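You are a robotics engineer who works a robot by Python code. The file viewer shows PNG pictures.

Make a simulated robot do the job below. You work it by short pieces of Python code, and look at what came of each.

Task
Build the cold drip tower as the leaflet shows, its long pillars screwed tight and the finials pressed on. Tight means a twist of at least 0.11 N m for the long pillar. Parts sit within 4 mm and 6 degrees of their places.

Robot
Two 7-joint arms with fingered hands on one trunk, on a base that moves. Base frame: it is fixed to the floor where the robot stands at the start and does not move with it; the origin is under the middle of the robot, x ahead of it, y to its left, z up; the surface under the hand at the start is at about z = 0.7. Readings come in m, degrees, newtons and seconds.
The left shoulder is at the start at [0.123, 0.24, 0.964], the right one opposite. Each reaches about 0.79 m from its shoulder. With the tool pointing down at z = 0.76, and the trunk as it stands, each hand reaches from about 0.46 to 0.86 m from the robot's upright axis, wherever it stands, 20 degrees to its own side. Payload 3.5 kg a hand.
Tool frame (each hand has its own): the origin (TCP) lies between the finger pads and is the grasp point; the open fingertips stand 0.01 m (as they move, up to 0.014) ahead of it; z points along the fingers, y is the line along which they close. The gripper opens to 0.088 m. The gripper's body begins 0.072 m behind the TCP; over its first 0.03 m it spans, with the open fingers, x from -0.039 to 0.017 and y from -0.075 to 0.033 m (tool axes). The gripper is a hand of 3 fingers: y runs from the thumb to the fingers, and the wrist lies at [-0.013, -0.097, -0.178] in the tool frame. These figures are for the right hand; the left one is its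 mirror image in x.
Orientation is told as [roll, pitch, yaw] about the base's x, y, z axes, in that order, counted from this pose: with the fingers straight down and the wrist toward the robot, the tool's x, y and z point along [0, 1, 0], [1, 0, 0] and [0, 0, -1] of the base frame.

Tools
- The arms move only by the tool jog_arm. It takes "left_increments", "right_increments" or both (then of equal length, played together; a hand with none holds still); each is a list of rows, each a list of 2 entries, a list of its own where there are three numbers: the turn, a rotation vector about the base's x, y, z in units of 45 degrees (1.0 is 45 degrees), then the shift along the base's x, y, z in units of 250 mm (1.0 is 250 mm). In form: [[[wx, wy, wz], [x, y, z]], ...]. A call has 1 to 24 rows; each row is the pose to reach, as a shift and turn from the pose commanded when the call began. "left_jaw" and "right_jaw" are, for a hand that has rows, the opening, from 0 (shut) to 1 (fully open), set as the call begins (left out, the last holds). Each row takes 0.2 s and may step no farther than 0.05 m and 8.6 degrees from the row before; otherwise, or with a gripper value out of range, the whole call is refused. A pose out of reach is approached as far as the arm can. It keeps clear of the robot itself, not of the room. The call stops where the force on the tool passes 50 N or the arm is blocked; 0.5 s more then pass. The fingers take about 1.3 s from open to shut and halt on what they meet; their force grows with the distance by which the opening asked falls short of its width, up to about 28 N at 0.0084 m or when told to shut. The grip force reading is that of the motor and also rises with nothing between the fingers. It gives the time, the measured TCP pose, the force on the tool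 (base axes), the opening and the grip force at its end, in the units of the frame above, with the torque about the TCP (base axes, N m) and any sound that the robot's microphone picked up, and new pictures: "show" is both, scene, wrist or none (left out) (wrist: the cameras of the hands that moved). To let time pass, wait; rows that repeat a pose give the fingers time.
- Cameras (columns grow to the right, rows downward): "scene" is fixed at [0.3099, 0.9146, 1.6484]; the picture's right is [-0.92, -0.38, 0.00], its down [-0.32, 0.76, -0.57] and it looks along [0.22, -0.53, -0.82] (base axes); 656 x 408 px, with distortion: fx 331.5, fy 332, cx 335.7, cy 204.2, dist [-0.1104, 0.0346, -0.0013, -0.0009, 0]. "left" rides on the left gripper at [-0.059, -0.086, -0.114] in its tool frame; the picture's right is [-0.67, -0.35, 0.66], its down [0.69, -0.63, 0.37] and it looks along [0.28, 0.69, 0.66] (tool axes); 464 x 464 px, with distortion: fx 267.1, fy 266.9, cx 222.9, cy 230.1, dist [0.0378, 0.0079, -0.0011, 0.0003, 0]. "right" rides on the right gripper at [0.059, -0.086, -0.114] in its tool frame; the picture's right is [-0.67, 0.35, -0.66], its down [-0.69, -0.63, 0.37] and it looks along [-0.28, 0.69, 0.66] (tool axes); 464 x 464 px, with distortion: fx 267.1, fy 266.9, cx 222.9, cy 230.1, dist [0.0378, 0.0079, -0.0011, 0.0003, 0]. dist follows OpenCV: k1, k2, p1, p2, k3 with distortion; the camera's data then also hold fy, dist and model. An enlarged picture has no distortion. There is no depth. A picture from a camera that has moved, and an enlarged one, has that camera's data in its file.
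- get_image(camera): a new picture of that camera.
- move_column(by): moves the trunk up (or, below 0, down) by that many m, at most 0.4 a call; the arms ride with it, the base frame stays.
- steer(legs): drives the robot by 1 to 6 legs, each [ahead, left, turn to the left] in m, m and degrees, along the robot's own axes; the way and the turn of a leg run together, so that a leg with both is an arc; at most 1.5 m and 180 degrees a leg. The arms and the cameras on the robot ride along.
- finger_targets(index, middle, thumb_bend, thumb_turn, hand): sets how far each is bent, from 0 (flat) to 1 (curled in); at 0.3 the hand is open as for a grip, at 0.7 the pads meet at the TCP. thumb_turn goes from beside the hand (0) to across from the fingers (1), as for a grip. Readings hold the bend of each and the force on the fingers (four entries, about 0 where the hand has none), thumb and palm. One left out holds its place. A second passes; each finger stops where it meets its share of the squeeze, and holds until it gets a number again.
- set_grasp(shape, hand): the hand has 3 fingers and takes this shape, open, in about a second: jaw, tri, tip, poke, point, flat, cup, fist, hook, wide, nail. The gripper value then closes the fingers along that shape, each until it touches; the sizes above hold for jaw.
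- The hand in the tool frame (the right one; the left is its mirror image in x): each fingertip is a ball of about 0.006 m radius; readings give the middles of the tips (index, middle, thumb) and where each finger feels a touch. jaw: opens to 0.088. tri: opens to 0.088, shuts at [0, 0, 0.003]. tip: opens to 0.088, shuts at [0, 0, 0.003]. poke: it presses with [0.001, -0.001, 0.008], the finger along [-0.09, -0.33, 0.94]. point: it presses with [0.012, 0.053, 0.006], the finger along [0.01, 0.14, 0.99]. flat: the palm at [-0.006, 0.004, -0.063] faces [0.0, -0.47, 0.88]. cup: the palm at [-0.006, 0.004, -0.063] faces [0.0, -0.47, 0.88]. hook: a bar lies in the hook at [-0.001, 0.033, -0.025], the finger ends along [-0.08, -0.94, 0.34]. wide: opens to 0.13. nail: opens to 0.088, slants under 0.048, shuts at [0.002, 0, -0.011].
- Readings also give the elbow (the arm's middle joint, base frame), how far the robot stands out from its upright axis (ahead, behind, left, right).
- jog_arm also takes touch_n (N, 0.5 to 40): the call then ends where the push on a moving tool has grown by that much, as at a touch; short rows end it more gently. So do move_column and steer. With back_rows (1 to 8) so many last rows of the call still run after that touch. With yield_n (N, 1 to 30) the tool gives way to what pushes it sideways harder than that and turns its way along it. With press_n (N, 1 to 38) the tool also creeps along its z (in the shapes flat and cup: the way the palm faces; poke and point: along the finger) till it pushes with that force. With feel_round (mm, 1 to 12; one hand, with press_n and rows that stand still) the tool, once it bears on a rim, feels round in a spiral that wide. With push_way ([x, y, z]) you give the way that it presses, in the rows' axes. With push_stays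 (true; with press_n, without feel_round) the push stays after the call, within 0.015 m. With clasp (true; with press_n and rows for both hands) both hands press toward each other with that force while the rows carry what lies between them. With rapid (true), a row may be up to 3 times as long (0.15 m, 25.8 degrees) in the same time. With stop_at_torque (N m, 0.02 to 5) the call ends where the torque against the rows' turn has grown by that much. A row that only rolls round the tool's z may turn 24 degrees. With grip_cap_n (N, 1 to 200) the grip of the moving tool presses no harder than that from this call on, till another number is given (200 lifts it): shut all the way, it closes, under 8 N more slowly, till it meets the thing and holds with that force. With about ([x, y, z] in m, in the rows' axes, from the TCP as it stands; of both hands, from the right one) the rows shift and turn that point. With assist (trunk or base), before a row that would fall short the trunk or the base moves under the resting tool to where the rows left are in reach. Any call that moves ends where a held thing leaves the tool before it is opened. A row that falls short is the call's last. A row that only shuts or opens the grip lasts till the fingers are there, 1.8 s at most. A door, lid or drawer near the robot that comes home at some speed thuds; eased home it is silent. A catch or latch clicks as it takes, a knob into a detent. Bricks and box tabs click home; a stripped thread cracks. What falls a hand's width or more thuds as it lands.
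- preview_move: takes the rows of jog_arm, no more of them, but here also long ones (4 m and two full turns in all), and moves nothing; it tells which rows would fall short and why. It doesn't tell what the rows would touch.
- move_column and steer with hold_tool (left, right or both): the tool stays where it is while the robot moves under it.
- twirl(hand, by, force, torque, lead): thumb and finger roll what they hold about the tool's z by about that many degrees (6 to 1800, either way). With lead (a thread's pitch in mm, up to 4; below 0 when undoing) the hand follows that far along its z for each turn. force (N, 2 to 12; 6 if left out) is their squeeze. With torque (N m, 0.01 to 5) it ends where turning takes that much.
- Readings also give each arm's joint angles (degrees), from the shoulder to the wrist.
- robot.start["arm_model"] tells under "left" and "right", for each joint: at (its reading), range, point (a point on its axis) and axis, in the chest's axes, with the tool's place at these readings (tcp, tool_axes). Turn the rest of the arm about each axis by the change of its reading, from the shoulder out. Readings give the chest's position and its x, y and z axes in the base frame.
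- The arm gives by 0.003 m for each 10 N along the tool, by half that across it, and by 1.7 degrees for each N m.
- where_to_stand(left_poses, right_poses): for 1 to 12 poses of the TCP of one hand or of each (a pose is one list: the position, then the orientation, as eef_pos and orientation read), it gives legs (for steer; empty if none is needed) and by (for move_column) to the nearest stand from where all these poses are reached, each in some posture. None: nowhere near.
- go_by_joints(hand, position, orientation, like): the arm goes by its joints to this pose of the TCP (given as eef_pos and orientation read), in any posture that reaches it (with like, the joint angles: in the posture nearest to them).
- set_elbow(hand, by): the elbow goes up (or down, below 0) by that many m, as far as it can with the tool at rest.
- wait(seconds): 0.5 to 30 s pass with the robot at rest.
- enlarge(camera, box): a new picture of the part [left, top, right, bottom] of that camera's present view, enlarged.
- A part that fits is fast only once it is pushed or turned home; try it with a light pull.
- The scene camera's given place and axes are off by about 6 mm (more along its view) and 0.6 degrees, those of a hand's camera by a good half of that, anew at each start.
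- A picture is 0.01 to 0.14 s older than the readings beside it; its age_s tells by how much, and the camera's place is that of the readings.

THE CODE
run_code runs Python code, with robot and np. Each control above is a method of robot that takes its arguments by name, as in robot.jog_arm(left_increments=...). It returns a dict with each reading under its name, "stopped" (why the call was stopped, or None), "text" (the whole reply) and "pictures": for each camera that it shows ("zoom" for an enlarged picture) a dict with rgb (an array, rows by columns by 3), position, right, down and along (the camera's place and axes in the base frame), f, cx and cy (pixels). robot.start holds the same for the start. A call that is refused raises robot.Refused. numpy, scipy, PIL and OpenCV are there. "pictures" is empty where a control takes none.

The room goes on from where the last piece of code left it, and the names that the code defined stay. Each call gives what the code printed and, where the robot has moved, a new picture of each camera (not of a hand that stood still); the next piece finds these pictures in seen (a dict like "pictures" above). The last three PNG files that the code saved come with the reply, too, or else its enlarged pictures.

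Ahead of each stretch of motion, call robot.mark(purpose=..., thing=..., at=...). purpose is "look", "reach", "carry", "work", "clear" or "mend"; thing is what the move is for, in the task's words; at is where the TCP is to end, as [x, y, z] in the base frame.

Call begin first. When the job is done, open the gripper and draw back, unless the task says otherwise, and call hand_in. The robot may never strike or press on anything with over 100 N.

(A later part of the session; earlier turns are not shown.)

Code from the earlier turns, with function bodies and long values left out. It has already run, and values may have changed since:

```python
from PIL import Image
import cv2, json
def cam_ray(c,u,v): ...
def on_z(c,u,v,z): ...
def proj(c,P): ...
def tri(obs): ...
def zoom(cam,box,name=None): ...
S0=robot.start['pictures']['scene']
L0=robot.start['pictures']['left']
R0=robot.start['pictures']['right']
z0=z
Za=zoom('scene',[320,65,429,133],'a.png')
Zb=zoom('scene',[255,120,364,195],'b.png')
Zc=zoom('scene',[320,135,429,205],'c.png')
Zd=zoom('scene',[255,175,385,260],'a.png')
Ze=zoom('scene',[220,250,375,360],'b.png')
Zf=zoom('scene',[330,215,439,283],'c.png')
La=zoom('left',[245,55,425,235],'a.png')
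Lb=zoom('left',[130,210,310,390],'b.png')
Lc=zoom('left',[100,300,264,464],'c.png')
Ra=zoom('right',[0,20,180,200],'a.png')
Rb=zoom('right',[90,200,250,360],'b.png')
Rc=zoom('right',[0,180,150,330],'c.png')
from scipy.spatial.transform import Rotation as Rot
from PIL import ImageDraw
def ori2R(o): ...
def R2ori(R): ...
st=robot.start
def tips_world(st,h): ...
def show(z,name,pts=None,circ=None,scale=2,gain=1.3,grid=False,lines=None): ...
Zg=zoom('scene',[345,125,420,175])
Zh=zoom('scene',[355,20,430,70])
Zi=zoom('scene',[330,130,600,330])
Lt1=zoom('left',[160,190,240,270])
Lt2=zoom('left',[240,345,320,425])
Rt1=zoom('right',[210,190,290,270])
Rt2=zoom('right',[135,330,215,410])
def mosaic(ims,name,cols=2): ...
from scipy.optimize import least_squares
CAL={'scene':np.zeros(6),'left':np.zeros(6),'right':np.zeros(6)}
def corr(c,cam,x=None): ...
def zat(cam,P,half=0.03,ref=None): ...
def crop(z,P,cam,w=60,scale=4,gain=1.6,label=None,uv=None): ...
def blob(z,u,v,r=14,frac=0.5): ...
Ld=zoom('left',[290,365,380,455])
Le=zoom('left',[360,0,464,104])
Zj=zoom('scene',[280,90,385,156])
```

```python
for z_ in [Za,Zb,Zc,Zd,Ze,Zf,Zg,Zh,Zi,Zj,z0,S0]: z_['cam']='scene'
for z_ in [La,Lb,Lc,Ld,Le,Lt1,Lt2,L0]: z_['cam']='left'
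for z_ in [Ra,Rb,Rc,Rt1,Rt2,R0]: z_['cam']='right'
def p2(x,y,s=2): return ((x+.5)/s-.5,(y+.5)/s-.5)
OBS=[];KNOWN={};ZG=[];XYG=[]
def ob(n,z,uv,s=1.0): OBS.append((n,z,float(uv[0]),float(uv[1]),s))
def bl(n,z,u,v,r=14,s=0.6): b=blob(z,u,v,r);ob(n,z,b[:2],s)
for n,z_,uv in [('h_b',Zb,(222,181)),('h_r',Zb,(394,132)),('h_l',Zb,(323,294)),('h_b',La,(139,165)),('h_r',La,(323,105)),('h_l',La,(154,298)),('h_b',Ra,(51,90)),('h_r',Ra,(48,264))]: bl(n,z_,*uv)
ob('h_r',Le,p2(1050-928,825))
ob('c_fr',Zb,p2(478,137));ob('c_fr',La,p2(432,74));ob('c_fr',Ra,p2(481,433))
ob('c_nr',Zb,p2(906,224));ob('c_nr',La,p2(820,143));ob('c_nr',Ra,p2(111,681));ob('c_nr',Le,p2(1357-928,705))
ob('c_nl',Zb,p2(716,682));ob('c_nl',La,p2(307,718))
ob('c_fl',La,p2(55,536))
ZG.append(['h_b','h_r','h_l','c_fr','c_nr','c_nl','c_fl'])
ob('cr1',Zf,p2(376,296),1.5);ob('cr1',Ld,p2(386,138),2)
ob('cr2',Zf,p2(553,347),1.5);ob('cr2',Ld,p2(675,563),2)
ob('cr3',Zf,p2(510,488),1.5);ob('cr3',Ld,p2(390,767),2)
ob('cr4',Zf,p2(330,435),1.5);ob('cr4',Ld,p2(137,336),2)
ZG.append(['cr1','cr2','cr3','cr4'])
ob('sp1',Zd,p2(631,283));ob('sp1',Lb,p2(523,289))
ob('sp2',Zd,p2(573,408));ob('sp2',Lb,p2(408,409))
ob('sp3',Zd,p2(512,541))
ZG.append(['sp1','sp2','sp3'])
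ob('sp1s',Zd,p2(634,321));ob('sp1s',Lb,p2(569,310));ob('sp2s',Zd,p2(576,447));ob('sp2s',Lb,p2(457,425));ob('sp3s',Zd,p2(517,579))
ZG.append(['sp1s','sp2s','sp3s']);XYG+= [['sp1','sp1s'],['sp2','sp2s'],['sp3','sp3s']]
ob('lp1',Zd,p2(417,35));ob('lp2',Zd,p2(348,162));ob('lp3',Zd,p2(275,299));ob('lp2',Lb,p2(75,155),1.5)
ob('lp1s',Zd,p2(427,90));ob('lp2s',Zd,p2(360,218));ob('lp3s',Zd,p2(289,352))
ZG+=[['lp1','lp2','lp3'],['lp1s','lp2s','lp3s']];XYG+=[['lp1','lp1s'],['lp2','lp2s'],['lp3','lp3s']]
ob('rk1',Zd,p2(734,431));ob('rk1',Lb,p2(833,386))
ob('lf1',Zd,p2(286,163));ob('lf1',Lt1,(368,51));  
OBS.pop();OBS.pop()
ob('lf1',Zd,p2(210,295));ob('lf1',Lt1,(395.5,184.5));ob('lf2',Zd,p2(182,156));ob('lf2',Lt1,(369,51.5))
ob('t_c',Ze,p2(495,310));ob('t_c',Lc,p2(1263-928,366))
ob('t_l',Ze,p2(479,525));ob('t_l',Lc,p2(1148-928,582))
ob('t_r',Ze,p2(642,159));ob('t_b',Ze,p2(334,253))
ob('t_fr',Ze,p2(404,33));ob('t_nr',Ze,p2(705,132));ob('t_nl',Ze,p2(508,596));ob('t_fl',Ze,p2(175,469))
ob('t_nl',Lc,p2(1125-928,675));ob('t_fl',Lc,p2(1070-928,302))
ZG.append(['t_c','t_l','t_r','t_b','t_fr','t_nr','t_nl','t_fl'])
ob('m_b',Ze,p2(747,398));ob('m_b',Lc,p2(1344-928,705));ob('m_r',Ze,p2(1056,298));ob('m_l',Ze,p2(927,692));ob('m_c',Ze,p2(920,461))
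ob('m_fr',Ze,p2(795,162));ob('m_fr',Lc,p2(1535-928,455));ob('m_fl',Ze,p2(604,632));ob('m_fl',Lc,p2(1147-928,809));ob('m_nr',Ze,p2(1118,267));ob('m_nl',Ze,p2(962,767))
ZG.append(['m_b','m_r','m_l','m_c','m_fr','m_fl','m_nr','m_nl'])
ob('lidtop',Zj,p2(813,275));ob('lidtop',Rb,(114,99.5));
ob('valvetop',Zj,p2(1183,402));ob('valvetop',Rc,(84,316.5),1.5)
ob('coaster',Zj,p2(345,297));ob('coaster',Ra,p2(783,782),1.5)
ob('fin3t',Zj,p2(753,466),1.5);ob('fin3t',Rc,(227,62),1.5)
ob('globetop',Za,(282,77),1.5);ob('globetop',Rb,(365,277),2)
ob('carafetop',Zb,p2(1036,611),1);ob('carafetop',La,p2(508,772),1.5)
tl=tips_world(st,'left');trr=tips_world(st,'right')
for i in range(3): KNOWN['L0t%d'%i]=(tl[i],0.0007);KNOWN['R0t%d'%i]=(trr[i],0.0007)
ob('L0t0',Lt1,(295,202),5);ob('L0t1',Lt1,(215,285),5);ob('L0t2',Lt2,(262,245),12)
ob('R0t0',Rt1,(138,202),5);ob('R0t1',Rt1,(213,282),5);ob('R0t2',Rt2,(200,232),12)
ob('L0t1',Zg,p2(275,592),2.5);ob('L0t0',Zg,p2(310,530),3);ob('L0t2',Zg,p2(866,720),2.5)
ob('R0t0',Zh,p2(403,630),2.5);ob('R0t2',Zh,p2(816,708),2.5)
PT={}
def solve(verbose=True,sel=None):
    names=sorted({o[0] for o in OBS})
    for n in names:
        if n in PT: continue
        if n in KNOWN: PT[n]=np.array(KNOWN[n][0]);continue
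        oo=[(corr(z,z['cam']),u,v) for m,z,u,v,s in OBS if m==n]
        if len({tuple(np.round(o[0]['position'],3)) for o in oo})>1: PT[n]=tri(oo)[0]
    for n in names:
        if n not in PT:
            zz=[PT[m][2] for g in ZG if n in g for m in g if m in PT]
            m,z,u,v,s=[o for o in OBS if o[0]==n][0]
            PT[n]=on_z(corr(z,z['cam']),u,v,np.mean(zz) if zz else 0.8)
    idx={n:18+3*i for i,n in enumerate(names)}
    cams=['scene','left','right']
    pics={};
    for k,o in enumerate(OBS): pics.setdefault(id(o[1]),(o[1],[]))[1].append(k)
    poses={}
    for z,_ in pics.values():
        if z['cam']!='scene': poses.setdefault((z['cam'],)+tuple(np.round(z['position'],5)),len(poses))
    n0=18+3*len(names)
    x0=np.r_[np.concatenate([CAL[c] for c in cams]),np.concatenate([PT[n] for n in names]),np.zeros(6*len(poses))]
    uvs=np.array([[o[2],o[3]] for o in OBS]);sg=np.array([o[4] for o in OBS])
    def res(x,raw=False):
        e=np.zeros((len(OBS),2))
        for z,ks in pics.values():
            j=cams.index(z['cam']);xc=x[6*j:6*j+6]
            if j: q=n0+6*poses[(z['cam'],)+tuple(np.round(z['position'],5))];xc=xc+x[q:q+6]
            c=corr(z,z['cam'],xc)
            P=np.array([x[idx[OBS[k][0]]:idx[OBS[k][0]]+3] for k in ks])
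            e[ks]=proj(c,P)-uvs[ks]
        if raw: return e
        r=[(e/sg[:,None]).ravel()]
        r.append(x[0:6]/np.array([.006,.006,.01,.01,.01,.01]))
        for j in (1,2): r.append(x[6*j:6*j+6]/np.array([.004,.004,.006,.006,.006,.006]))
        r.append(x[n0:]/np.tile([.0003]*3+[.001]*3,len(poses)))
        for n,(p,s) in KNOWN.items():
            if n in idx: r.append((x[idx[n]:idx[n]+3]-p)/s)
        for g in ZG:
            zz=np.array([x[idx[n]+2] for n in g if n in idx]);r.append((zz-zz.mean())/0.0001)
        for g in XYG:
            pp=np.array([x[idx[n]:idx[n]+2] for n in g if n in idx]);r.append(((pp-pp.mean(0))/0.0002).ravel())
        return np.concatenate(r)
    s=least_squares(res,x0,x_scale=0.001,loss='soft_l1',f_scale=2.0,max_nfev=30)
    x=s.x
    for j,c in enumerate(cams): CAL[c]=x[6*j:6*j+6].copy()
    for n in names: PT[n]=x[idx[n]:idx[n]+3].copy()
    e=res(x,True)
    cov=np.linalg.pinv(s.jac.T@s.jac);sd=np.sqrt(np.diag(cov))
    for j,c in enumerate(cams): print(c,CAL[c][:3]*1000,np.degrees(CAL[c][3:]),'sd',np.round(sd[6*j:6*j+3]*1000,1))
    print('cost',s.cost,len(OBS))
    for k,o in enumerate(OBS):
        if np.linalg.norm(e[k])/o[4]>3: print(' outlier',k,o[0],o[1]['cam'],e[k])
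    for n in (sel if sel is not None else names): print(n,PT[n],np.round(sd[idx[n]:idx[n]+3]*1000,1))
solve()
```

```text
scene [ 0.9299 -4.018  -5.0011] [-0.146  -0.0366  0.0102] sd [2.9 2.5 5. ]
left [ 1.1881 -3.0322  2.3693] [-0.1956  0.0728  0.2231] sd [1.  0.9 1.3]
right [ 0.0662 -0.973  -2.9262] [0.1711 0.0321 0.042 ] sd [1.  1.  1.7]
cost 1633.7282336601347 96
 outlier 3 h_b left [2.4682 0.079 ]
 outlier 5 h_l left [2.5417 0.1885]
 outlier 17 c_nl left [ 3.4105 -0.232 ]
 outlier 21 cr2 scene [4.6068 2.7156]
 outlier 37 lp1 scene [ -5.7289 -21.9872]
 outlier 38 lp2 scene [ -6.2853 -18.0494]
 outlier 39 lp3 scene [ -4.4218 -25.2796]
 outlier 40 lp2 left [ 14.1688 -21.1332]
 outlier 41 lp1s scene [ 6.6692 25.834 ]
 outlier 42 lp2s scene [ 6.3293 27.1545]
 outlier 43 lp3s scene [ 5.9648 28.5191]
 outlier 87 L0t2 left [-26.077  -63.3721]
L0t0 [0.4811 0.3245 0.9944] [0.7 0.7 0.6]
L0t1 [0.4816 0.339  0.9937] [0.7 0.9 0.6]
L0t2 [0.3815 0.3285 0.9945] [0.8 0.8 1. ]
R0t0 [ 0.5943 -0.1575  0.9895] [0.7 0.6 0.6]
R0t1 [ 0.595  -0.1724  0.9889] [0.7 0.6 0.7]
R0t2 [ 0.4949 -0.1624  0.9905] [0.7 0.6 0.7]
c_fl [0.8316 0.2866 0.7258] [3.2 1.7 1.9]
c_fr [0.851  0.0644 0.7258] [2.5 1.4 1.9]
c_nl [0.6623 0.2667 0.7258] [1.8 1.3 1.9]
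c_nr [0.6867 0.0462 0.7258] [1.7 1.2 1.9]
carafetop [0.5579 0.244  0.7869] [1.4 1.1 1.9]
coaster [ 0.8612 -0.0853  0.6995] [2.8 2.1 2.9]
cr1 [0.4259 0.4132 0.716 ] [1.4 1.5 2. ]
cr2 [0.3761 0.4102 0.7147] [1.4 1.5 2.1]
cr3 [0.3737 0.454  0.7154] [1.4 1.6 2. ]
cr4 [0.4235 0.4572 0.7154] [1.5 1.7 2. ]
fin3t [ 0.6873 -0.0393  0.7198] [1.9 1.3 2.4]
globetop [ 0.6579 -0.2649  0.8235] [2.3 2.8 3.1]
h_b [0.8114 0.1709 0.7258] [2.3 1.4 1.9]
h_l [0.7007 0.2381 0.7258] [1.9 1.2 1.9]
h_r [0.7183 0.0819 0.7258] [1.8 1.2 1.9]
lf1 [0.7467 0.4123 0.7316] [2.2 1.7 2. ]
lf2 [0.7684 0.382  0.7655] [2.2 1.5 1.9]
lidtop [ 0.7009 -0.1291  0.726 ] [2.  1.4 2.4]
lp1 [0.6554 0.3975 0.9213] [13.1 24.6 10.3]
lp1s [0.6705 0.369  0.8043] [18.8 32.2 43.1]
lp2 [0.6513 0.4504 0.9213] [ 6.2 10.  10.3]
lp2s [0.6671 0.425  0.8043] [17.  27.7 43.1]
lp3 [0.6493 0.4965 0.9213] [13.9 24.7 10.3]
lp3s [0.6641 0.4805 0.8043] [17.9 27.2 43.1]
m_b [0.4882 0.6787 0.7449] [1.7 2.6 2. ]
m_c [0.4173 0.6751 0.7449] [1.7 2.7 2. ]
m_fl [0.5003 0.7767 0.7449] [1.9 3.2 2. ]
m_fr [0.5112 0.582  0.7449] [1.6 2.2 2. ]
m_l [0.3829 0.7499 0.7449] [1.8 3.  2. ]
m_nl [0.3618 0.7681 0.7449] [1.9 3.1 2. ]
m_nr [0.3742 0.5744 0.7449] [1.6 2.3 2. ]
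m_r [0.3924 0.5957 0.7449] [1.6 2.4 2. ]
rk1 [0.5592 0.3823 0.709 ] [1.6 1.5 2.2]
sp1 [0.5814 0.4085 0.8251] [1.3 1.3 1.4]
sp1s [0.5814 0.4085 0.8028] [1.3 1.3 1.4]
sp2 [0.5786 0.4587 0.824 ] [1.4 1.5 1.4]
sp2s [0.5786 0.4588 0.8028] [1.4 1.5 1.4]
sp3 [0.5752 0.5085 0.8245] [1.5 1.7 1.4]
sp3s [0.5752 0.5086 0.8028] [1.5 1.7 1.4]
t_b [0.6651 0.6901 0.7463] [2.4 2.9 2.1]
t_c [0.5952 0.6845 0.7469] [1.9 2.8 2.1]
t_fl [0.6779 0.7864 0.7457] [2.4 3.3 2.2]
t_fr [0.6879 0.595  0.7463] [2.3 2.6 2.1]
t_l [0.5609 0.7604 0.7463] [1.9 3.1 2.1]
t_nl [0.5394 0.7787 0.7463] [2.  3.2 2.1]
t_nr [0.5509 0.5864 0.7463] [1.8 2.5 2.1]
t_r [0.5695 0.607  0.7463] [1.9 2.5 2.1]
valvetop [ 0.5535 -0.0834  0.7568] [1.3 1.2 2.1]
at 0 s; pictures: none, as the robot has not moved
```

```python
import inspect, time
def solve(sel=None,robust=True):
    names=sorted({o[0] for o in OBS})
    for n in names:
        if n in PT: continue
        if n in KNOWN: PT[n]=np.array(KNOWN[n][0]);continue
        oo=[(corr(z,z['cam']),u,v) for m,z,u,v,s in OBS if m==n]
        if len({tuple(np.round(o[0]['position'],3)) for o in oo})>1: PT[n]=tri(oo)[0]
    for n in names:
        if n not in PT:
            zz=[PT[m][2] for g in ZG if n in g for m in g if m in PT]
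            m,z,u,v,s=[o for o in OBS if o[0]==n][0]
            PT[n]=on_z(corr(z,z['cam']),u,v,np.mean(zz) if zz else 0.8)
    idx={n:18+3*i for i,n in enumerate(names)}
    cams=['scene','left','right']
    pics={}
    for k,o in enumerate(OBS): pics.setdefault(id(o[1]),(o[1],[]))[1].append(k)
    poses={}
    pk=lambda z:(z['cam'],)+tuple(np.round(z['position'],5))
    for z,_ in pics.values():
        if z['cam']!='scene': poses.setdefault(pk(z),len(poses))
    n0=18+3*len(names)
    x=np.r_[np.concatenate([CAL[c] for c in cams]),np.concatenate([PT[n] for n in names]),np.zeros(6*len(poses))]
    N=len(x);uvs=np.array([[o[2],o[3]] for o in OBS]);sg=np.array([o[4] for o in OBS])
    # linear priors
    A=[];b=[]
    def row(d,rhs,s):
        r=np.zeros(N)
        for k,v in d: r[k]+=v
        A.append(r/s);b.append(rhs/s)
    for k,s in enumerate([.006,.006,.01,.01,.01,.01]+[.004,.004,.006,.006,.006,.006]*2): row([(k,1)],0,s)
    for k in range(n0,N): row([(k,1)],0,([.0003]*3+[.001]*3)[(k-n0)%6])
    for n,(p,s) in KNOWN.items():
        if n in idx:
            for a in range(3):
                if np.isfinite(p[a]): row([(idx[n]+a,1)],p[a],s)
    for g in ZG:
        g=[n for n in g if n in idx]
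        for n in g[1:]: row([(idx[n]+2,1),(idx[g[0]]+2,-1)],0,0.0001)
    for g in XYG:
        g=[n for n in g if n in idx]
        for n in g[1:]:
            for a in (0,1): row([(idx[n]+a,1),(idx[g[0]]+a,-1)],0,0.0002)
    for n in names:
        for a in range(3): row([(idx[n]+a,1)],PT[n][a],0.3)
    A=np.array(A);b=np.array(b)
    for it in range(15):
        e=np.zeros((len(OBS),2));J=np.zeros((len(OBS),2,N))
        for z,ks in pics.values():
            j=cams.index(z['cam']);xc=x[6*j:6*j+6].copy();q=None
            if j: q=n0+6*poses[pk(z)];xc=xc+x[q:q+6]
            c=corr(z,z['cam'],xc)
            P=np.array([x[idx[OBS[k][0]]:idx[OBS[k][0]]+3] for k in ks])
            u0=proj(c,P);e[ks]=u0-uvs[ks]
            for a in range(6):
                d=np.zeros(6);d[a]=1e-6;g=(proj(corr(z,z['cam'],xc+d),P)-u0)/1e-6
                J[ks,:,6*j+a]=g
                if q: J[ks,:,q+a]=g
            for a in range(3):
                d=np.zeros(3);d[a]=1e-6;g=(proj(c,P+d)-u0)/1e-6
                for i,k in enumerate(ks): J[k,:,idx[OBS[k][0]]+a]=g[i]
        rn=np.linalg.norm(e,axis=1)/sg
        w=1/sg/(np.sqrt(1+(rn/2.5)**2) if robust and it>2 else 1)
        JJ=np.r_[(J*w[:,None,None]).reshape(-1,N),A];rr=np.r_[(e*w[:,None]).ravel(),A@x-b]
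        Hh=JJ.T@JJ;dx=np.linalg.solve(Hh,-JJ.T@rr);x=x+dx
    for j,c in enumerate(cams): CAL[c]=x[6*j:6*j+6].copy()
    for n in names: PT[n]=x[idx[n]:idx[n]+3].copy()
    sd=np.sqrt(np.diag(np.linalg.inv(Hh)))
    for j,c in enumerate(cams): print(c,np.round(CAL[c][:3]*1000,2),np.round(np.degrees(CAL[c][3:]),3),'sd',np.round(sd[6*j:6*j+3]*1000,1))
    print('chi2',rr@rr,'obs',len(OBS))
    for k,o in enumerate(OBS):
        if rn[k]>3: print(' outlier',k,o[0],o[1]['cam'],e[k])
    for n in (sel if sel is not None else names): print(n,PT[n],np.round(sd[idx[n]:idx[n]+3]*1000,1))
for n in ['lp1s','lp2s','lp3s']: PT[n]=PT[n[:3]]-[0,0,0.022]
solve()
```

```text
scene [-1.67 -8.11 -7.3 ] [-0.262  0.026  0.374] sd [2.6 2.1 4.1]
left [ 0.16 -4.12  8.78] [-0.062  0.499  0.028] sd [0.8 0.8 1. ]
right [-1.27  0.26 -2.99] [0.61  0.138 0.236] sd [0.9 0.9 1.6]
chi2 35.64132260184656 obs 96
L0t0 [0.4818 0.3235 0.9947] [0.6 0.5 0.6]
L0t1 [0.4823 0.3375 0.9939] [0.6 0.5 0.6]
L0t2 [0.3825 0.3279 0.9953] [0.6 0.6 0.6]
R0t0 [ 0.5937 -0.1572  0.9896] [0.6 0.6 0.6]
R0t1 [ 0.5949 -0.1721  0.9884] [0.6 0.6 0.6]
R0t2 [ 0.4943 -0.1622  0.9906] [0.6 0.6 0.6]
c_fl [0.8251 0.2833 0.7298] [2.6 1.4 1.6]
c_fr [0.8492 0.0651 0.7298] [2.2 1.2 1.6]
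c_nl [0.6628 0.2657 0.7298] [1.5 1.  1.6]
c_nr [0.6863 0.0471 0.7298] [1.4 1.  1.6]
carafetop [0.5593 0.2431 0.7888] [1.2 1.  1.8]
coaster [ 0.8568 -0.0815  0.7074] [2.4 1.7 2.4]
cr1 [0.4308 0.411  0.7113] [1.1 1.2 1.6]
cr2 [0.3811 0.4081 0.7113] [1.1 1.2 1.6]
cr3 [0.3787 0.4518 0.7113] [1.2 1.3 1.6]
cr4 [0.4283 0.4547 0.7113] [1.2 1.4 1.6]
fin3t [ 0.6853 -0.0378  0.7255] [1.7 1.1 2. ]
globetop [ 0.6523 -0.2572  0.832 ] [2.  2.4 2.6]
h_b [0.8103 0.1711 0.7298] [2.  1.1 1.6]
h_l [0.7006 0.2375 0.7298] [1.6 0.9 1.6]
h_r [0.7174 0.0825 0.7298] [1.6 1.  1.6]
lf1 [0.751  0.4092 0.728 ] [1.9 1.4 1.7]
lf2 [0.7723 0.3792 0.7623] [1.9 1.2 1.6]
lidtop [ 0.6982 -0.1264  0.7322] [1.7 1.2 2. ]
lp1 [0.6474 0.4084 0.9219] [1.3 1.2 1.2]
lp1s [0.6474 0.4084 0.8948] [1.3 1.2 1.4]
lp2 [0.6448 0.4583 0.9219] [1.3 1.2 1.2]
lp2s [0.6448 0.4583 0.8948] [1.3 1.2 1.4]
lp3 [0.6422 0.5084 0.9219] [1.4 1.4 1.2]
lp3s [0.6422 0.5084 0.8948] [1.4 1.4 1.4]
m_b [0.494  0.6769 0.7374] [1.4 2.2 1.5]
m_c [0.422  0.6733 0.7374] [1.5 2.3 1.6]
m_fl [0.5066 0.7753 0.7374] [1.6 2.7 1.5]
m_fr [0.5168 0.5797 0.7374] [1.4 1.8 1.5]
m_l [0.3876 0.7493 0.7374] [1.6 2.5 1.6]
m_nl [0.3663 0.7678 0.7374] [1.6 2.6 1.6]
m_nr [0.3776 0.5716 0.7374] [1.4 2.  1.6]
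m_r [0.3962 0.5931 0.7374] [1.4 2.  1.6]
rk1 [0.563  0.3793 0.7065] [1.4 1.2 1.9]
sp1 [0.5849 0.4055 0.8222] [1.1 1.1 1.1]
sp1s [0.5849 0.4056 0.8003] [1.1 1.1 1.2]
sp2 [0.5822 0.4556 0.8222] [1.2 1.2 1.1]
sp2s [0.5822 0.4556 0.8003] [1.2 1.2 1.2]
sp3 [0.5795 0.5055 0.8222] [1.3 1.4 1.2]
sp3s [0.5795 0.5055 0.8003] [1.3 1.4 1.2]
t_b [0.674  0.6865 0.7376] [2.  2.4 1.7]
t_c [0.6019 0.6827 0.7376] [1.6 2.3 1.6]
t_fl [0.6864 0.7848 0.7376] [2.  2.8 1.6]
t_fr [0.6965 0.5899 0.7376] [2.  2.2 1.7]
t_l [0.5677 0.7591 0.7376] [1.6 2.6 1.6]
t_nl [0.5462 0.7775 0.7376] [1.6 2.7 1.6]
t_nr [0.5572 0.5821 0.7376] [1.6 2.1 1.7]
t_r [0.5763 0.6028 0.7376] [1.6 2.2 1.7]
valvetop [ 0.5528 -0.0819  0.7609] [1.2 1.  1.7]
at 0 s; pictures: none, as the robot has not moved
```

```python
Zk=zoom('scene',[325,160,410,213]);Zl=zoom('scene',[335,72,420,125])
show(Zk,'a.png');show(Zl,'b.png')
Rd=zoom('right',[20,380,140,464]);Re=zoom('right',[0,250,80,330])
mosaic([show(Rd,None),show(Re,None)],'c.png')
print(Zk['f'],Zl['f'])
```

```text
2542.2 2453.7
at 0 s; pictures: a.png, b.png, c.png
```

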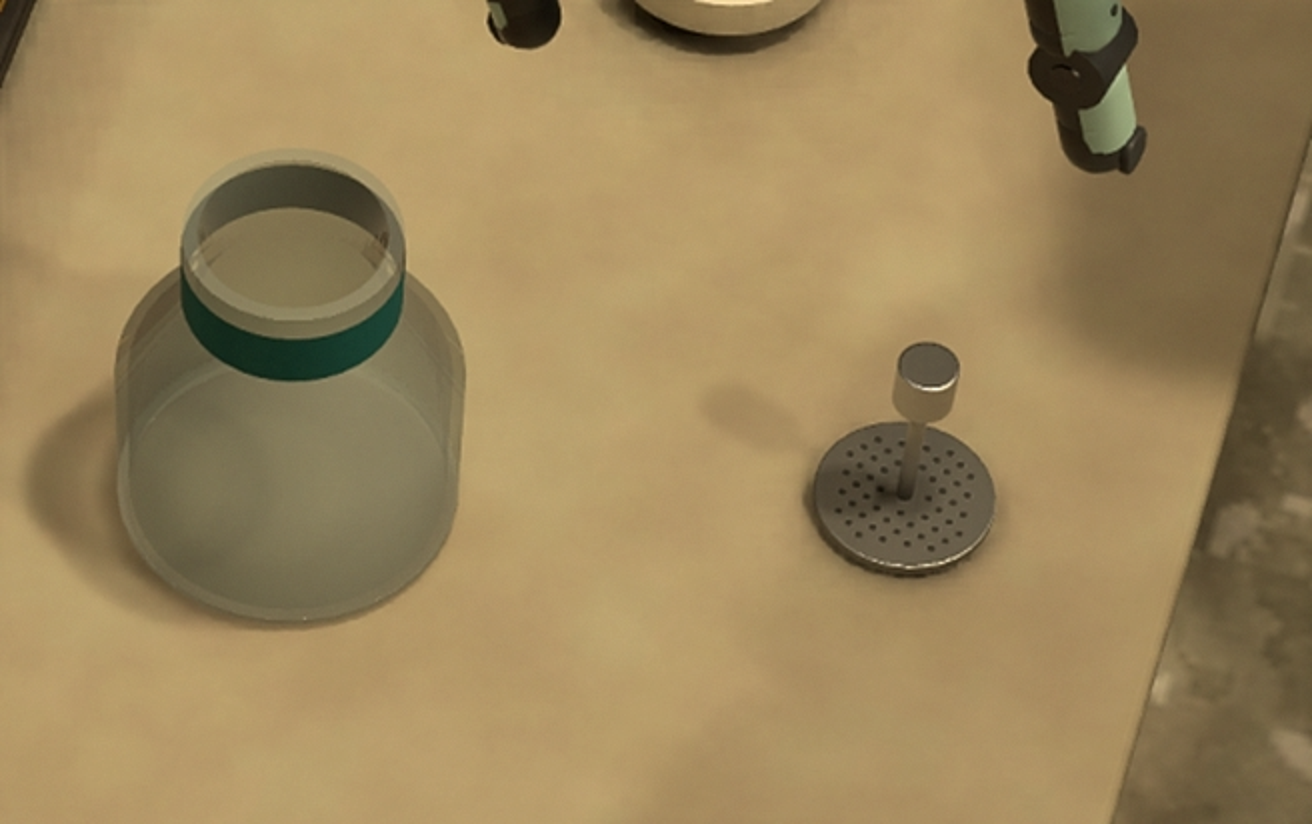

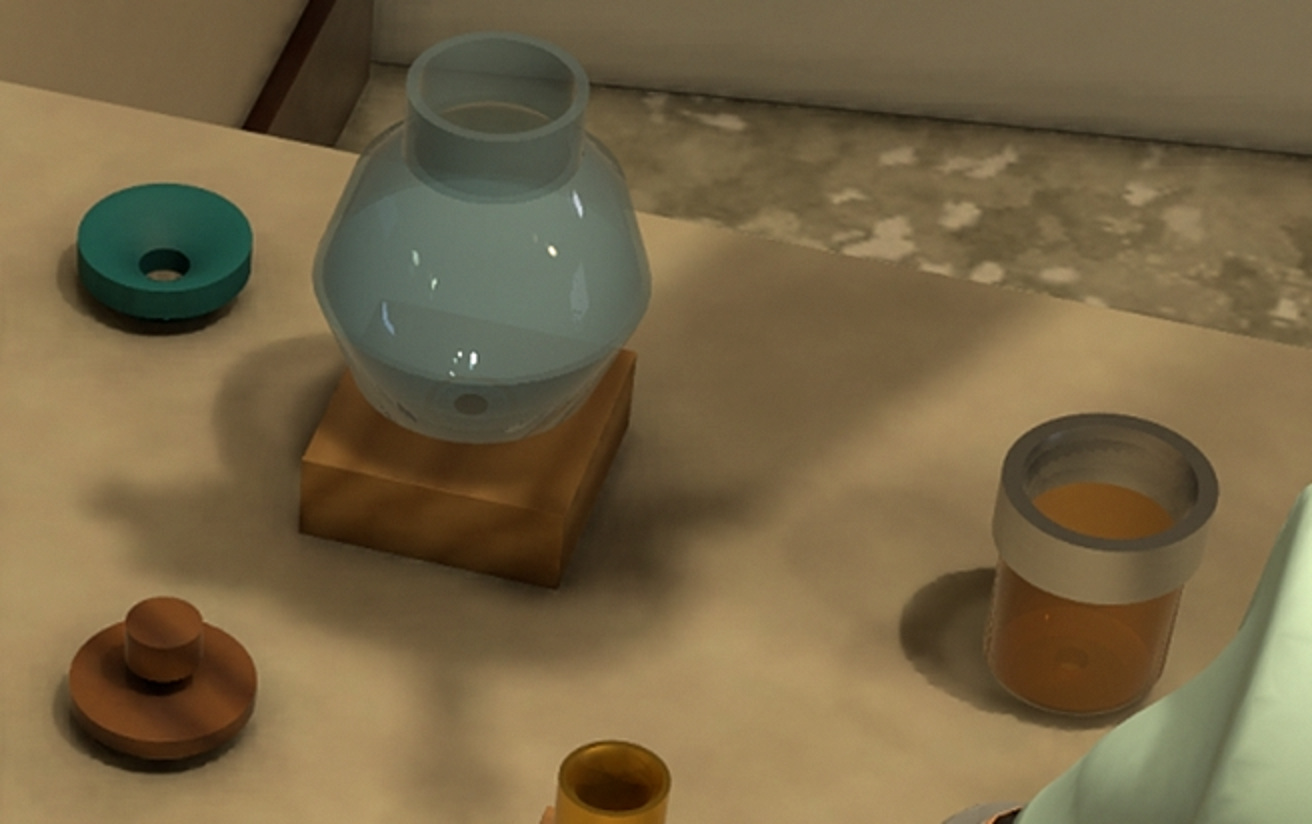

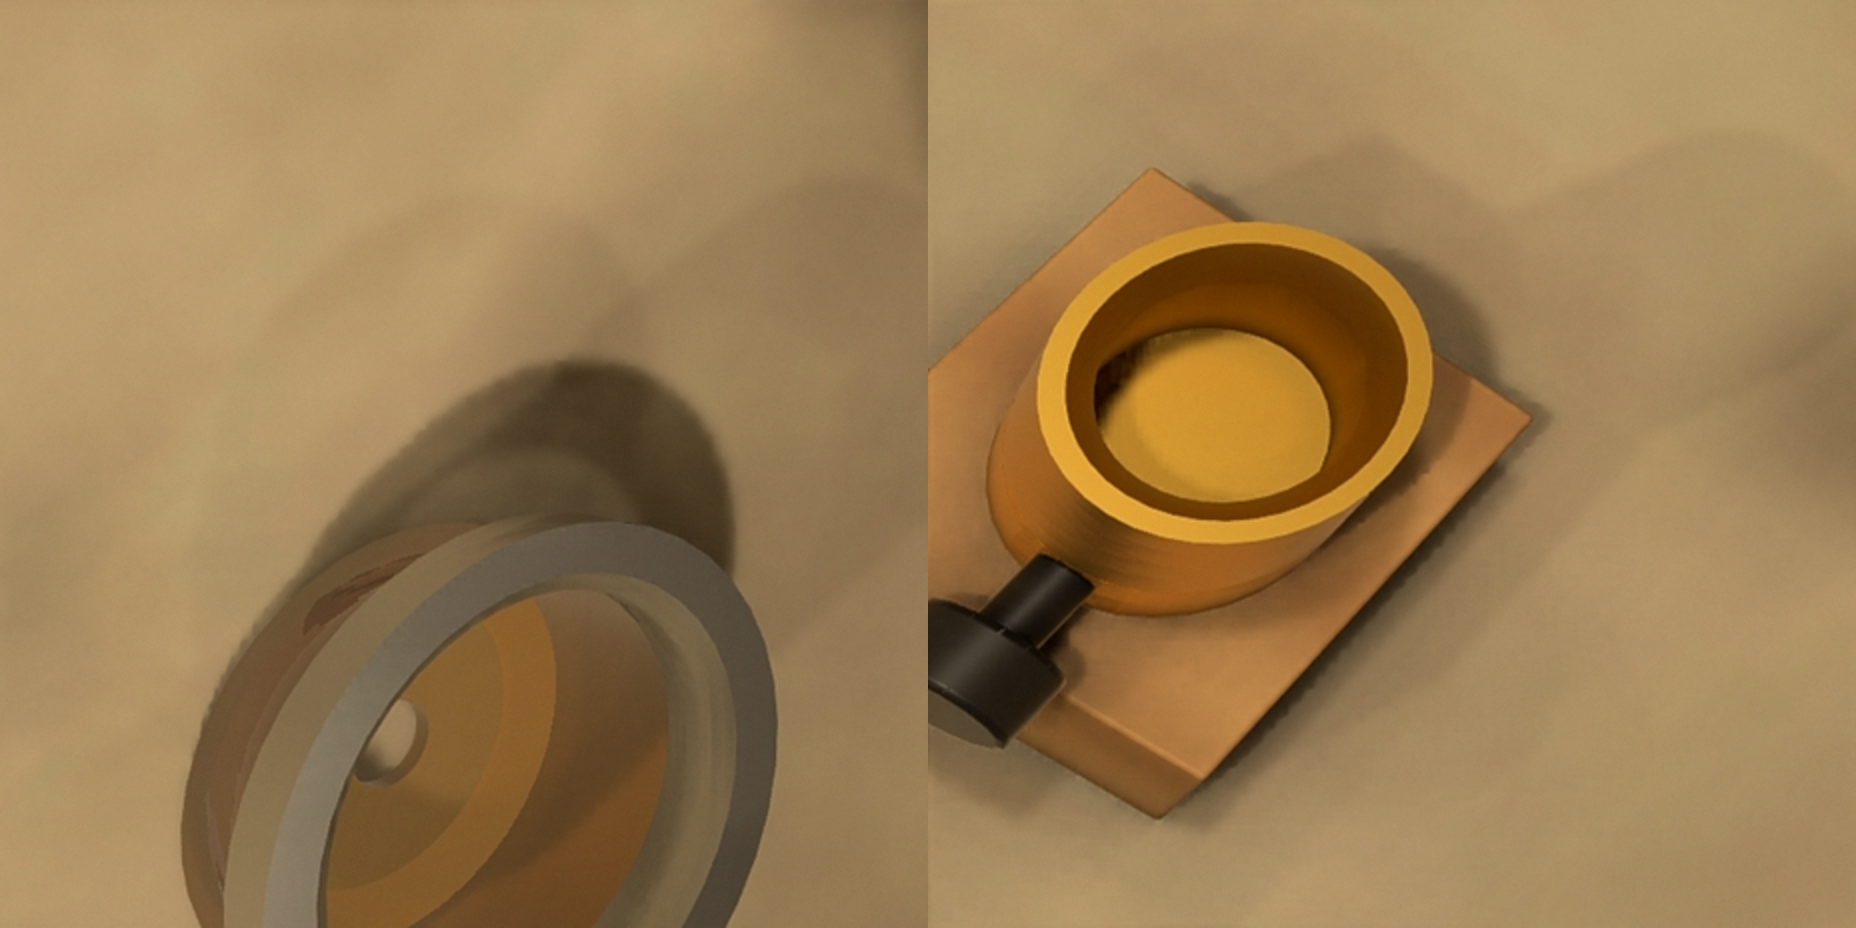

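```python
def C(z): return corr(z,z['cam'])
def fitc(obs,z=None,xy=None,r=None,s=2,z0=0.75,pr=None):
    cs=[(C(p),np.array([p2(*q,s) for q in pts])) for p,pts in obs]
    zi=z if z is not None else z0
    P=np.vstack([np.atleast_2d(on_z(c,uv[:,0],uv[:,1],zi)) for c,uv in cs]);m=P.mean(0)
    x0=np.array([m[0],m[1],zi,r or np.linalg.norm(P-m,axis=1).mean()+1e-3])
    if xy is not None: x0[:2]=xy[:2]
    free=[i for i in range(4) if not((i<2 and xy is not None) or (i==2 and z is not None) or (i==3 and r is not None))]
    def f(v):
        x=x0.copy();x[free]=v
        P=np.vstack([np.atleast_2d(on_z(c,uv[:,0],uv[:,1],x[2])) for c,uv in cs])
        return np.hypot(P[:,0]-x[0],P[:,1]-x[1])-x[3]
    s_=least_squares(f,x0[free],x_scale=.001);x=x0.copy();x[free]=s_.x
    if pr: print(pr,x,'rms mm %.2f'%(1000*np.sqrt(np.mean(s_.fun**2))))
    return x
def z_on_axis(p,uv,xy,s=2):
    c=C(p);d=cam_ray(c,*p2(*uv,s))[0];o=c['position']
    t=((np.array(xy[:2])-o[:2])@d[:2])/(d[:2]@d[:2]);return (o+t*d)[2]
ZT=0.701
co=fitc([(Zj,[(226,298),(465,296),(345,216),(345,378)]),(Ra,[(682,750),(748,685),(885,815),(820,880)])],pr='coaster top')
fitc([(Zj,[(345,390)])],xy=co,r=co[3],z0=.7,pr='coaster bottom')
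rg=fitc([(Zb,[(501,400),(773,392),(637,296),(637,498)]),(La,[(277,432),(473,257),(547,320),(355,496)])],pr='ring outer top')
fitc([(Zb,[(510,400),(763,392),(637,304),(637,490)])],z=rg[2],pr='ring inner')
ct=fitc([(Zk,[(181,235),(405,235),(293,149),(293,321)]),(La,[(404,790),(535,675),(612,745),(480,867)])],pr='carafe top')
fitc([(Zk,[(195,235),(391,235),(293,160),(293,309)])],z=ct[2],pr='carafe inner')
fitc([(Zk,[(118,490),(460,490),(290,622),(170,585),(410,585)])],xy=ct,z0=.7,pr='carafe bottom')
fitc([(Zk,[(293,339)])],xy=ct,r=ct[3],pr='band top');fitc([(Zk,[(293,380)])],xy=ct,r=ct[3],pr='band bot')
sv=fitc([(Zk,[(815,494),(996,494),(905,421),(905,568)])],z=ZT+.004,pr='sieve disc')
sk=fitc([(Zk,[(898,366),(959,366),(928,342),(928,390)])],xy=sv,pr='sieve knob top')
fitc([(Zk,[(922,423)])],xy=sv,r=sk[3],pr='sieve knob bot')
gt=fitc([(Zl,[(1001,482),(1218,482),(1110,413),(1110,551)]),(Rd,[(600,521),(777,725),(264,900),(400,622),(730,580),(740,890)])],pr='glass top')
fitc([(Zl,[(1021,482),(1199,482),(1110,425),(1110,539)])],z=gt[2],pr='glass inner')
fitc([(Zl,[(1100,604)])],xy=gt,r=gt[3],pr='glass collar bot')
fitc([(Zl,[(986,655),(1078,716),(1020,699)])],xy=gt,z0=.7,pr='glass bot')
gl=fitc([(Zl,[(407,88),(589,88),(498,32),(498,145)]),],xy=None,z=PT['globetop'][2],pr='globe top')
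fitc([(Zl,[(420,88),(576,88),(498,40),(498,137)])],z=gl[2],pr='globe inner')
fitc([(Zl,[(492,203)])],xy=gl,r=gl[3],pr='globe neck bot')
fitc([(Zl,[(313,280),(651,280),(470,385)])],xy=gl,pr='globe belly')
fitc([(Zl,[(468,443),(385,415),(555,420)])],xy=gl,pr='globe bottom')
fu=fitc([(Zl,[(78,237),(252,237),(165,183),(165,291)])],z=ZT+0.018,pr='funnel top')
fitc([(Zl,[(165,318)])],xy=fu,r=fu[3],pr='funnel flange bot')
print('funnel tri',tri([(C(Zl),*p2(165,237)),(C(Rb),367,218)]))
li=PT['lidtop']
fitc([(Zl,[(125,622),(203,622),(164,597),(164,648)])],z=li[2],pr='lid knob')
ld=fitc([(Zl,[(69,680),(257,680),(163,743)])],xy=li,pr='lid disc top');fitc([(Zl,[(163,758)])],xy=li,r=ld[3],pr='lid disc bot')
vt=fitc([(Zl,[(559,775),(671,775),(615,741),(615,812)]),(Re,[(1037-928,395),(1255-928,222),(1432-928,372),(1215-928,543)])],pr='valve top')
fitc([(Re,[(1066-928,393),(1252-928,243),(1407-928,372),(1217-928,520)])],z=vt[2],pr='valve inner')
fitc([(Re,[(1330-928,425),(1212-928,328),(1205-928,502)])],xy=vt,pr='valve inner floor')
fitc([(Re,[(987-928,475),(1165-928,617)])],xy=vt,r=vt[3],pr='valve bottom')
di=fitc([(Zg,[(607,490),(485,398),(485,580),(385,540)])],z=ZT+0.018,pr='dish top')
fitc([(Zg,[(483,612)])],xy=di,r=di[3],pr='dish flange bot')
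for nm,p,pts in [('fin1',Zb,[(293,205),(349,203),(322,226)]),('fin2',Zb,[(178,357),(236,355),(207,380)]),('fin3',Zb,[(968,130),(1021,130),(994,151)])]:
    fitc([(p,pts)],z=ZT,pr=nm)
fitc([(Zd,[(391,92),(463,88),(427,121),(430,60)])],z=PT['lp1s'][2],pr='long pillar')
fitc([(Zd,[(601,321),(667,321),(634,350),(634,293)])],z=PT['sp1s'][2],pr='short pillar')
fitc([(Zd,[(478,428)])],xy=PT['lp1'],r=.011,z0=.71,pr='long bottom')
fitc([(Zd,[(648,497)])],xy=PT['sp1'],r=.011,z0=.71,pr='short bottom')
fitc([(Ze,[(849,461),(992,461),(920,390),(920,533)])],z=PT['m_c'][2],pr='mid hole')
fitc([(Ze,[(473,310),(518,310),(495,289),(495,332)])],z=PT['m_c'][2],pr='top hole')
fitc([(Ze,[(913,692),(941,692),(927,678),(927,707)])],z=PT['m_c'][2],pr='stud hole')
fitc([(Le,[(1022-928,833),(1079-928,816),(1063-928,802),(1037-928,848)])],z=PT['h_r'][2],pr='base hole')
fitc([(Zd,[(404,38),(431,38),(417,26)])],z=PT['lp1'][2]-.002,pr='stud')
print('shelf thick',z_on_axis(Lc,(1559-928,456),PT['m_fr']))
print('rack corner bottom',z_on_axis(Zd,(578,810),on_z(C(Zd),*p2(579,803),PT['rk1'][2])))
```

```text
coaster top [ 0.8575 -0.0826  0.7074  0.0422] rms mm 0.40
coaster bottom [ 0.8575 -0.0826  0.7014  0.0422] rms mm 0.00
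ring outer top [0.7386 0.1632 0.7347 0.047 ] rms mm 0.24
ring inner [0.7385 0.1636 0.7347 0.0436] rms mm 0.16
Traceback (most recent call last):
  File "code16", line 25, in <module>
    ct=fitc([(Zk,[(181,235),(405,235),(293,149),(293,321)]),(La,[(404,790),(535,675),(612,745),(480,867)])],pr='carafe top')
  File "code16", line 4, in fitc
    cs=[(C(p),np.array([p2(*q,s) for q in pts])) for p,pts in obs]
         ~^^^
  File "code16", line 2, in C
    def C(z): return corr(z,z['cam'])
                            ~^^^^^^^
KeyError: 'cam'
at 0 s; pictures: none, as the robot has not moved
```

```python
Zk['cam']=Zl['cam']='scene';Rd['cam']=Re['cam']='right'
def zoom(cam,box,name=None):
    z=robot.enlarge(camera=cam,box=[int(b) for b in box])['pictures']['zoom'];z['cam']=cam
    if name: Image.fromarray(z['rgb']).save(name)
    return z
ct=fitc([(Zk,[(181,235),(405,235),(293,149),(293,321)]),(La,[(404,790),(535,675),(612,745),(480,867)])],pr='carafe top')
fitc([(Zk,[(195,235),(391,235),(293,160),(293,309)])],z=ct[2],pr='carafe inner')
fitc([(Zk,[(118,490),(460,490),(290,622),(170,585),(410,585)])],xy=ct,z0=.7,pr='carafe bottom')
fitc([(Zk,[(293,339)])],xy=ct,r=ct[3],pr='band top');fitc([(Zk,[(293,380)])],xy=ct,r=ct[3],pr='band bot')
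sv=fitc([(Zk,[(815,494),(996,494),(905,421),(905,568)])],z=ZT+.004,pr='sieve disc')
sk=fitc([(Zk,[(898,366),(959,366),(928,342),(928,390)])],xy=sv,pr='sieve knob top')
fitc([(Zk,[(922,423)])],xy=sv,r=sk[3],pr='sieve knob bot')
gt=fitc([(Zl,[(1001,482),(1218,482),(1110,413),(1110,551)]),(Rd,[(600,521),(777,725),(264,900),(400,622),(730,580),(740,890)])],pr='glass top')
fitc([(Zl,[(1021,482),(1199,482),(1110,425),(1110,539)])],z=gt[2],pr='glass inner')
fitc([(Zl,[(1100,604)])],xy=gt,r=gt[3],pr='glass collar bot')
fitc([(Zl,[(986,655),(1078,716),(1020,699)])],xy=gt,z0=.7,pr='glass bot')
gl=fitc([(Zl,[(407,88),(589,88),(498,32),(498,145)]),],xy=None,z=PT['globetop'][2],pr='globe top')
fitc([(Zl,[(420,88),(576,88),(498,40),(498,137)])],z=gl[2],pr='globe inner')
fitc([(Zl,[(492,203)])],xy=gl,r=gl[3],pr='globe neck bot')
fitc([(Zl,[(313,280),(651,280),(470,385)])],xy=gl,pr='globe belly')
fitc([(Zl,[(468,443),(385,415),(555,420)])],xy=gl,pr='globe bottom')
fu=fitc([(Zl,[(78,237),(252,237),(165,183),(165,291)])],z=ZT+0.018,pr='funnel top')
fitc([(Zl,[(165,318)])],xy=fu,r=fu[3],pr='funnel flange bot')
print('funnel tri',tri([(C(Zl),*p2(165,237)),(C(Rb),367,218)]))
li=PT['lidtop']
fitc([(Zl,[(125,622),(203,622),(164,597),(164,648)])],z=li[2],pr='lid knob')
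ld=fitc([(Zl,[(69,680),(257,680),(163,743)])],xy=li,pr='lid disc top');fitc([(Zl,[(163,758)])],xy=li,r=ld[3],pr='lid disc bot')
vt=fitc([(Zl,[(559,775),(671,775),(615,741),(615,812)]),(Re,[(1037-928,395),(1255-928,222),(1432-928,372),(1215-928,543)])],pr='valve top')
fitc([(Re,[(1066-928,393),(1252-928,243),(1407-928,372),(1217-928,520)])],z=vt[2],pr='valve inner')
fitc([(Re,[(1330-928,425),(1212-928,328),(1205-928,502)])],xy=vt,pr='valve inner floor')
fitc([(Re,[(987-928,475),(1165-928,617)])],xy=vt,r=vt[3],pr='valve bottom')
di=fitc([(Zg,[(607,490),(485,398),(485,580),(385,540)])],z=ZT+0.018,pr='dish top')
fitc([(Zg,[(483,612)])],xy=di,r=di[3],pr='dish flange bot')
for nm,p,pts in [('fin1',Zb,[(293,205),(349,203),(322,226)]),('fin2',Zb,[(178,357),(236,355),(207,380)]),('fin3',Zb,[(968,130),(1021,130),(994,151)])]:
    fitc([(p,pts)],z=ZT,pr=nm)
fitc([(Zd,[(391,92),(463,88),(427,121),(430,60)])],z=PT['lp1s'][2],pr='long pillar')
fitc([(Zd,[(601,321),(667,321),(634,350),(634,293)])],z=PT['sp1s'][2],pr='short pillar')
fitc([(Zd,[(478,428)])],xy=PT['lp1'],r=.012,z0=.71,pr='long bottom')
fitc([(Zd,[(648,497)])],xy=PT['sp1'],r=.012,z0=.71,pr='short bottom')
fitc([(Ze,[(849,461),(992,461),(920,390),(920,533)])],z=PT['m_c'][2],pr='mid hole')
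fitc([(Ze,[(473,310),(518,310),(495,289),(495,332)])],z=PT['m_c'][2],pr='top hole')
fitc([(Ze,[(913,692),(941,692),(927,678),(927,707)])],z=PT['m_c'][2],pr='stud hole')
fitc([(Le,[(1022-928,833),(1079-928,816),(1063-928,802),(1037-928,848)])],z=PT['h_r'][2],pr='base hole')
fitc([(Zd,[(404,38),(431,38),(417,26)])],z=PT['lp1'][2]-.002,pr='stud')
print('shelf thick',z_on_axis(Lc,(1559-928,456),PT['m_fr']))
print('rack corner bottom',z_on_axis(Zd,(578,810),on_z(C(Zd),*p2(579,803),PT['rk1'][2])))
```

```text
carafe top [0.5589 0.2436 0.7926 0.0248] rms mm 0.83
carafe inner [0.5597 0.2432 0.7926 0.0213] rms mm 0.20
carafe bottom [0.5589 0.2436 0.7018 0.0402] rms mm 0.22
band top [0.5589 0.2436 0.7248 0.0248] rms mm 0.00
band bot [0.5589 0.2436 0.7731 0.0248] rms mm 0.00
sieve disc [0.4237 0.1945 0.705  0.0212] rms mm 0.15
sieve knob top [0.4237 0.1945 0.7532 0.0069] rms mm 0.31
sieve knob bot [0.4237 0.1945 0.7411 0.0069] rms mm 0.00
glass top [ 0.4615 -0.2402  0.7677  0.0301] rms mm 0.44
glass inner [ 0.4607 -0.2402  0.7677  0.0247] rms mm 0.09
glass collar bot [ 0.4615 -0.2402  0.7496  0.0301] rms mm 0.00
glass bot [ 0.4615 -0.2402  0.7044  0.0235] rms mm 0.42
globe top [ 0.6521 -0.2569  0.832   0.0257] rms mm 0.35
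globe inner [ 0.6521 -0.2568  0.832   0.022 ] rms mm 0.32
globe neck bot [ 0.6521 -0.2569  0.7769  0.0257] rms mm 0.00
globe belly [ 0.6521 -0.2569  0.7701  0.0488] rms mm 0.05
globe bottom [ 0.6521 -0.2569  0.7371  0.0319] rms mm 0.64
funnel top [ 0.7687 -0.3068  0.719   0.0268] rms mm 0.03
funnel flange bot [ 0.7687 -0.3068  0.7093  0.0268] rms mm 0.00
funnel tri (array([ 0.7665, -0.3019,  0.7221]), [0.0006161828381016471, 0.0006161828381015961])
lid knob [ 0.6985 -0.1259  0.7322  0.0109] rms mm 0.10
lid disc top [ 0.6982 -0.1264  0.7115  0.0269] rms mm 0.26
lid disc bot [ 0.6982 -0.1264  0.706   0.0269] rms mm 0.00
valve top [ 0.5529 -0.0822  0.7603  0.0147] rms mm 0.54
valve inner [ 0.5533 -0.0822  0.7603  0.0129] rms mm 0.01
valve inner floor [ 0.5529 -0.0822  0.7489  0.0086] rms mm 0.45
valve bottom [ 0.5529 -0.0822  0.7265  0.0147] rms mm 0.01
dish top [0.5174 0.0509 0.719  0.0292] rms mm 0.03
dish flange bot [0.5174 0.0509 0.7079 0.0292] rms mm 0.00
fin1 [0.904  0.0943 0.701  0.0105] rms mm 0.00
fin2 [0.9059 0.1788 0.701  0.0106] rms mm 0.00
fin3 [ 0.685  -0.0372  0.701   0.0102] rms mm 0.00
long pillar [0.6474 0.4082 0.8948 0.0113] rms mm 0.40
short pillar [0.585  0.4056 0.8003 0.0109] rms mm 0.20
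long bottom [0.6474 0.4084 0.7204 0.012 ] rms mm 0.00
short bottom [0.5849 0.4055 0.7091 0.012 ] rms mm 0.00
mid hole [0.4219 0.673  0.7374 0.0274] rms mm 0.19
top hole [0.602  0.6827 0.7374 0.0089] rms mm 0.08
stud hole [0.3876 0.7494 0.7374 0.005 ] rms mm 0.08
base hole [0.7173 0.0825 0.7298 0.0047] rms mm 0.02
stud [0.6479 0.4077 0.9199 0.004 ] rms mm 0.00
shelf thick 0.726867493063613
rack corner bottom 0.7014711469442613
at 0 s; pictures: none, as the robot has not moved
```

```python
for nm,uv,zs in [('base front-left low',(400,595),[0.05,0.1]),('wheel f',(447,606),[0.076]),('wheel r',(697,701),[0.076]),('bumper',(437,470),[0.2,0.25,0.3]),('plate back',(1127,370),[0.6,0.7,0.8]),('plate back l',(1050,415),[0.6,0.7,0.8]),('plate front r',(578,95),[0.6,0.7,0.8]),('plate front r2',(640,65),[0.6,0.7,0.8])]:
    print(nm,[on_z(C(Zi),*p2(*uv),zz) for zz in zs])
print('table edge',on_z(C(Zf),*p2(790,0),ZT),on_z(C(Zf),*p2(556,820),ZT),on_z(C(Zk),*p2(1305,160),ZT))
print('table back',on_z(C(Zb),*p2(243,0),ZT),on_z(C(Zb),*p2(40,302),ZT))
print('leaflet bottom corners',on_z(C(Zd),*p2(352,147),ZT),on_z(C(Ze),*p2(173,352),ZT))
def P_(p,o): return list(map(float,p))+list(map(float,o))
print(robot.where_to_stand(right_poses=[P_([.857,-.082,.71],[0,0,15]),P_([.904,.094,.712],[0,0,25]),P_([.767,-.303,.717],[0,0,10]),P_([.739,.163,.75],[0,0,30])],left_poses=[P_([.906,.179,.712],[0,0,0]),P_([.81,.171,.92],[0,0,0]),P_([.652,.685,.736],[0,0,3]),P_([.559,.244,.78],[0,0,-20])]))
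Zm=zoom('scene',[420,110,600,260]);show(Zm,'a.png',gain=2)
```

```text
base front-left low [array([0.2135, 0.1908, 0.05  ]), array([0.2166, 0.2132, 0.1   ])]
wheel f [array([0.1547, 0.1939, 0.076 ])]
wheel r [array([-0.1628,  0.197 ,  0.076 ])]
bumper [array([0.2232, 0.0777, 0.2   ]), array([0.2262, 0.1064, 0.25  ]), array([0.2293, 0.135 , 0.3   ])]
plate back [array([-0.3467, -0.0528,  0.6   ]), array([-0.2845,  0.0384,  0.7   ]), array([-0.2222,  0.1296,  0.8   ])]
plate back l [array([-0.2774,  0.0296,  0.6   ]), array([-0.2217,  0.113 ,  0.7   ]), array([-0.166 ,  0.1964,  0.8   ])]
plate front r [array([ 0.2174, -0.2179,  0.6   ]), array([ 0.2263, -0.1111,  0.7   ]), array([ 0.2353, -0.0044,  0.8   ])]
plate front r2 [array([ 0.16  , -0.2925,  0.6   ]), array([ 0.1744, -0.1787,  0.7   ]), array([ 0.1888, -0.0648,  0.8   ])]
table edge [0.3539 0.2692 0.701 ] [0.3389 0.5299 0.701 ] [0.3643 0.0571 0.701 ]
table back [0.9857 0.005  0.701 ] [0.9763 0.177  0.701 ]
leaflet bottom corners [0.7466 0.315  0.701 ] [0.7281 0.7395 0.701 ]
{'stopped': None, 'text': 'legs: None\nby: None', 'legs': None, 'by': None, 'pictures': {}}
at 0 s; pictures: scene, a.png
```

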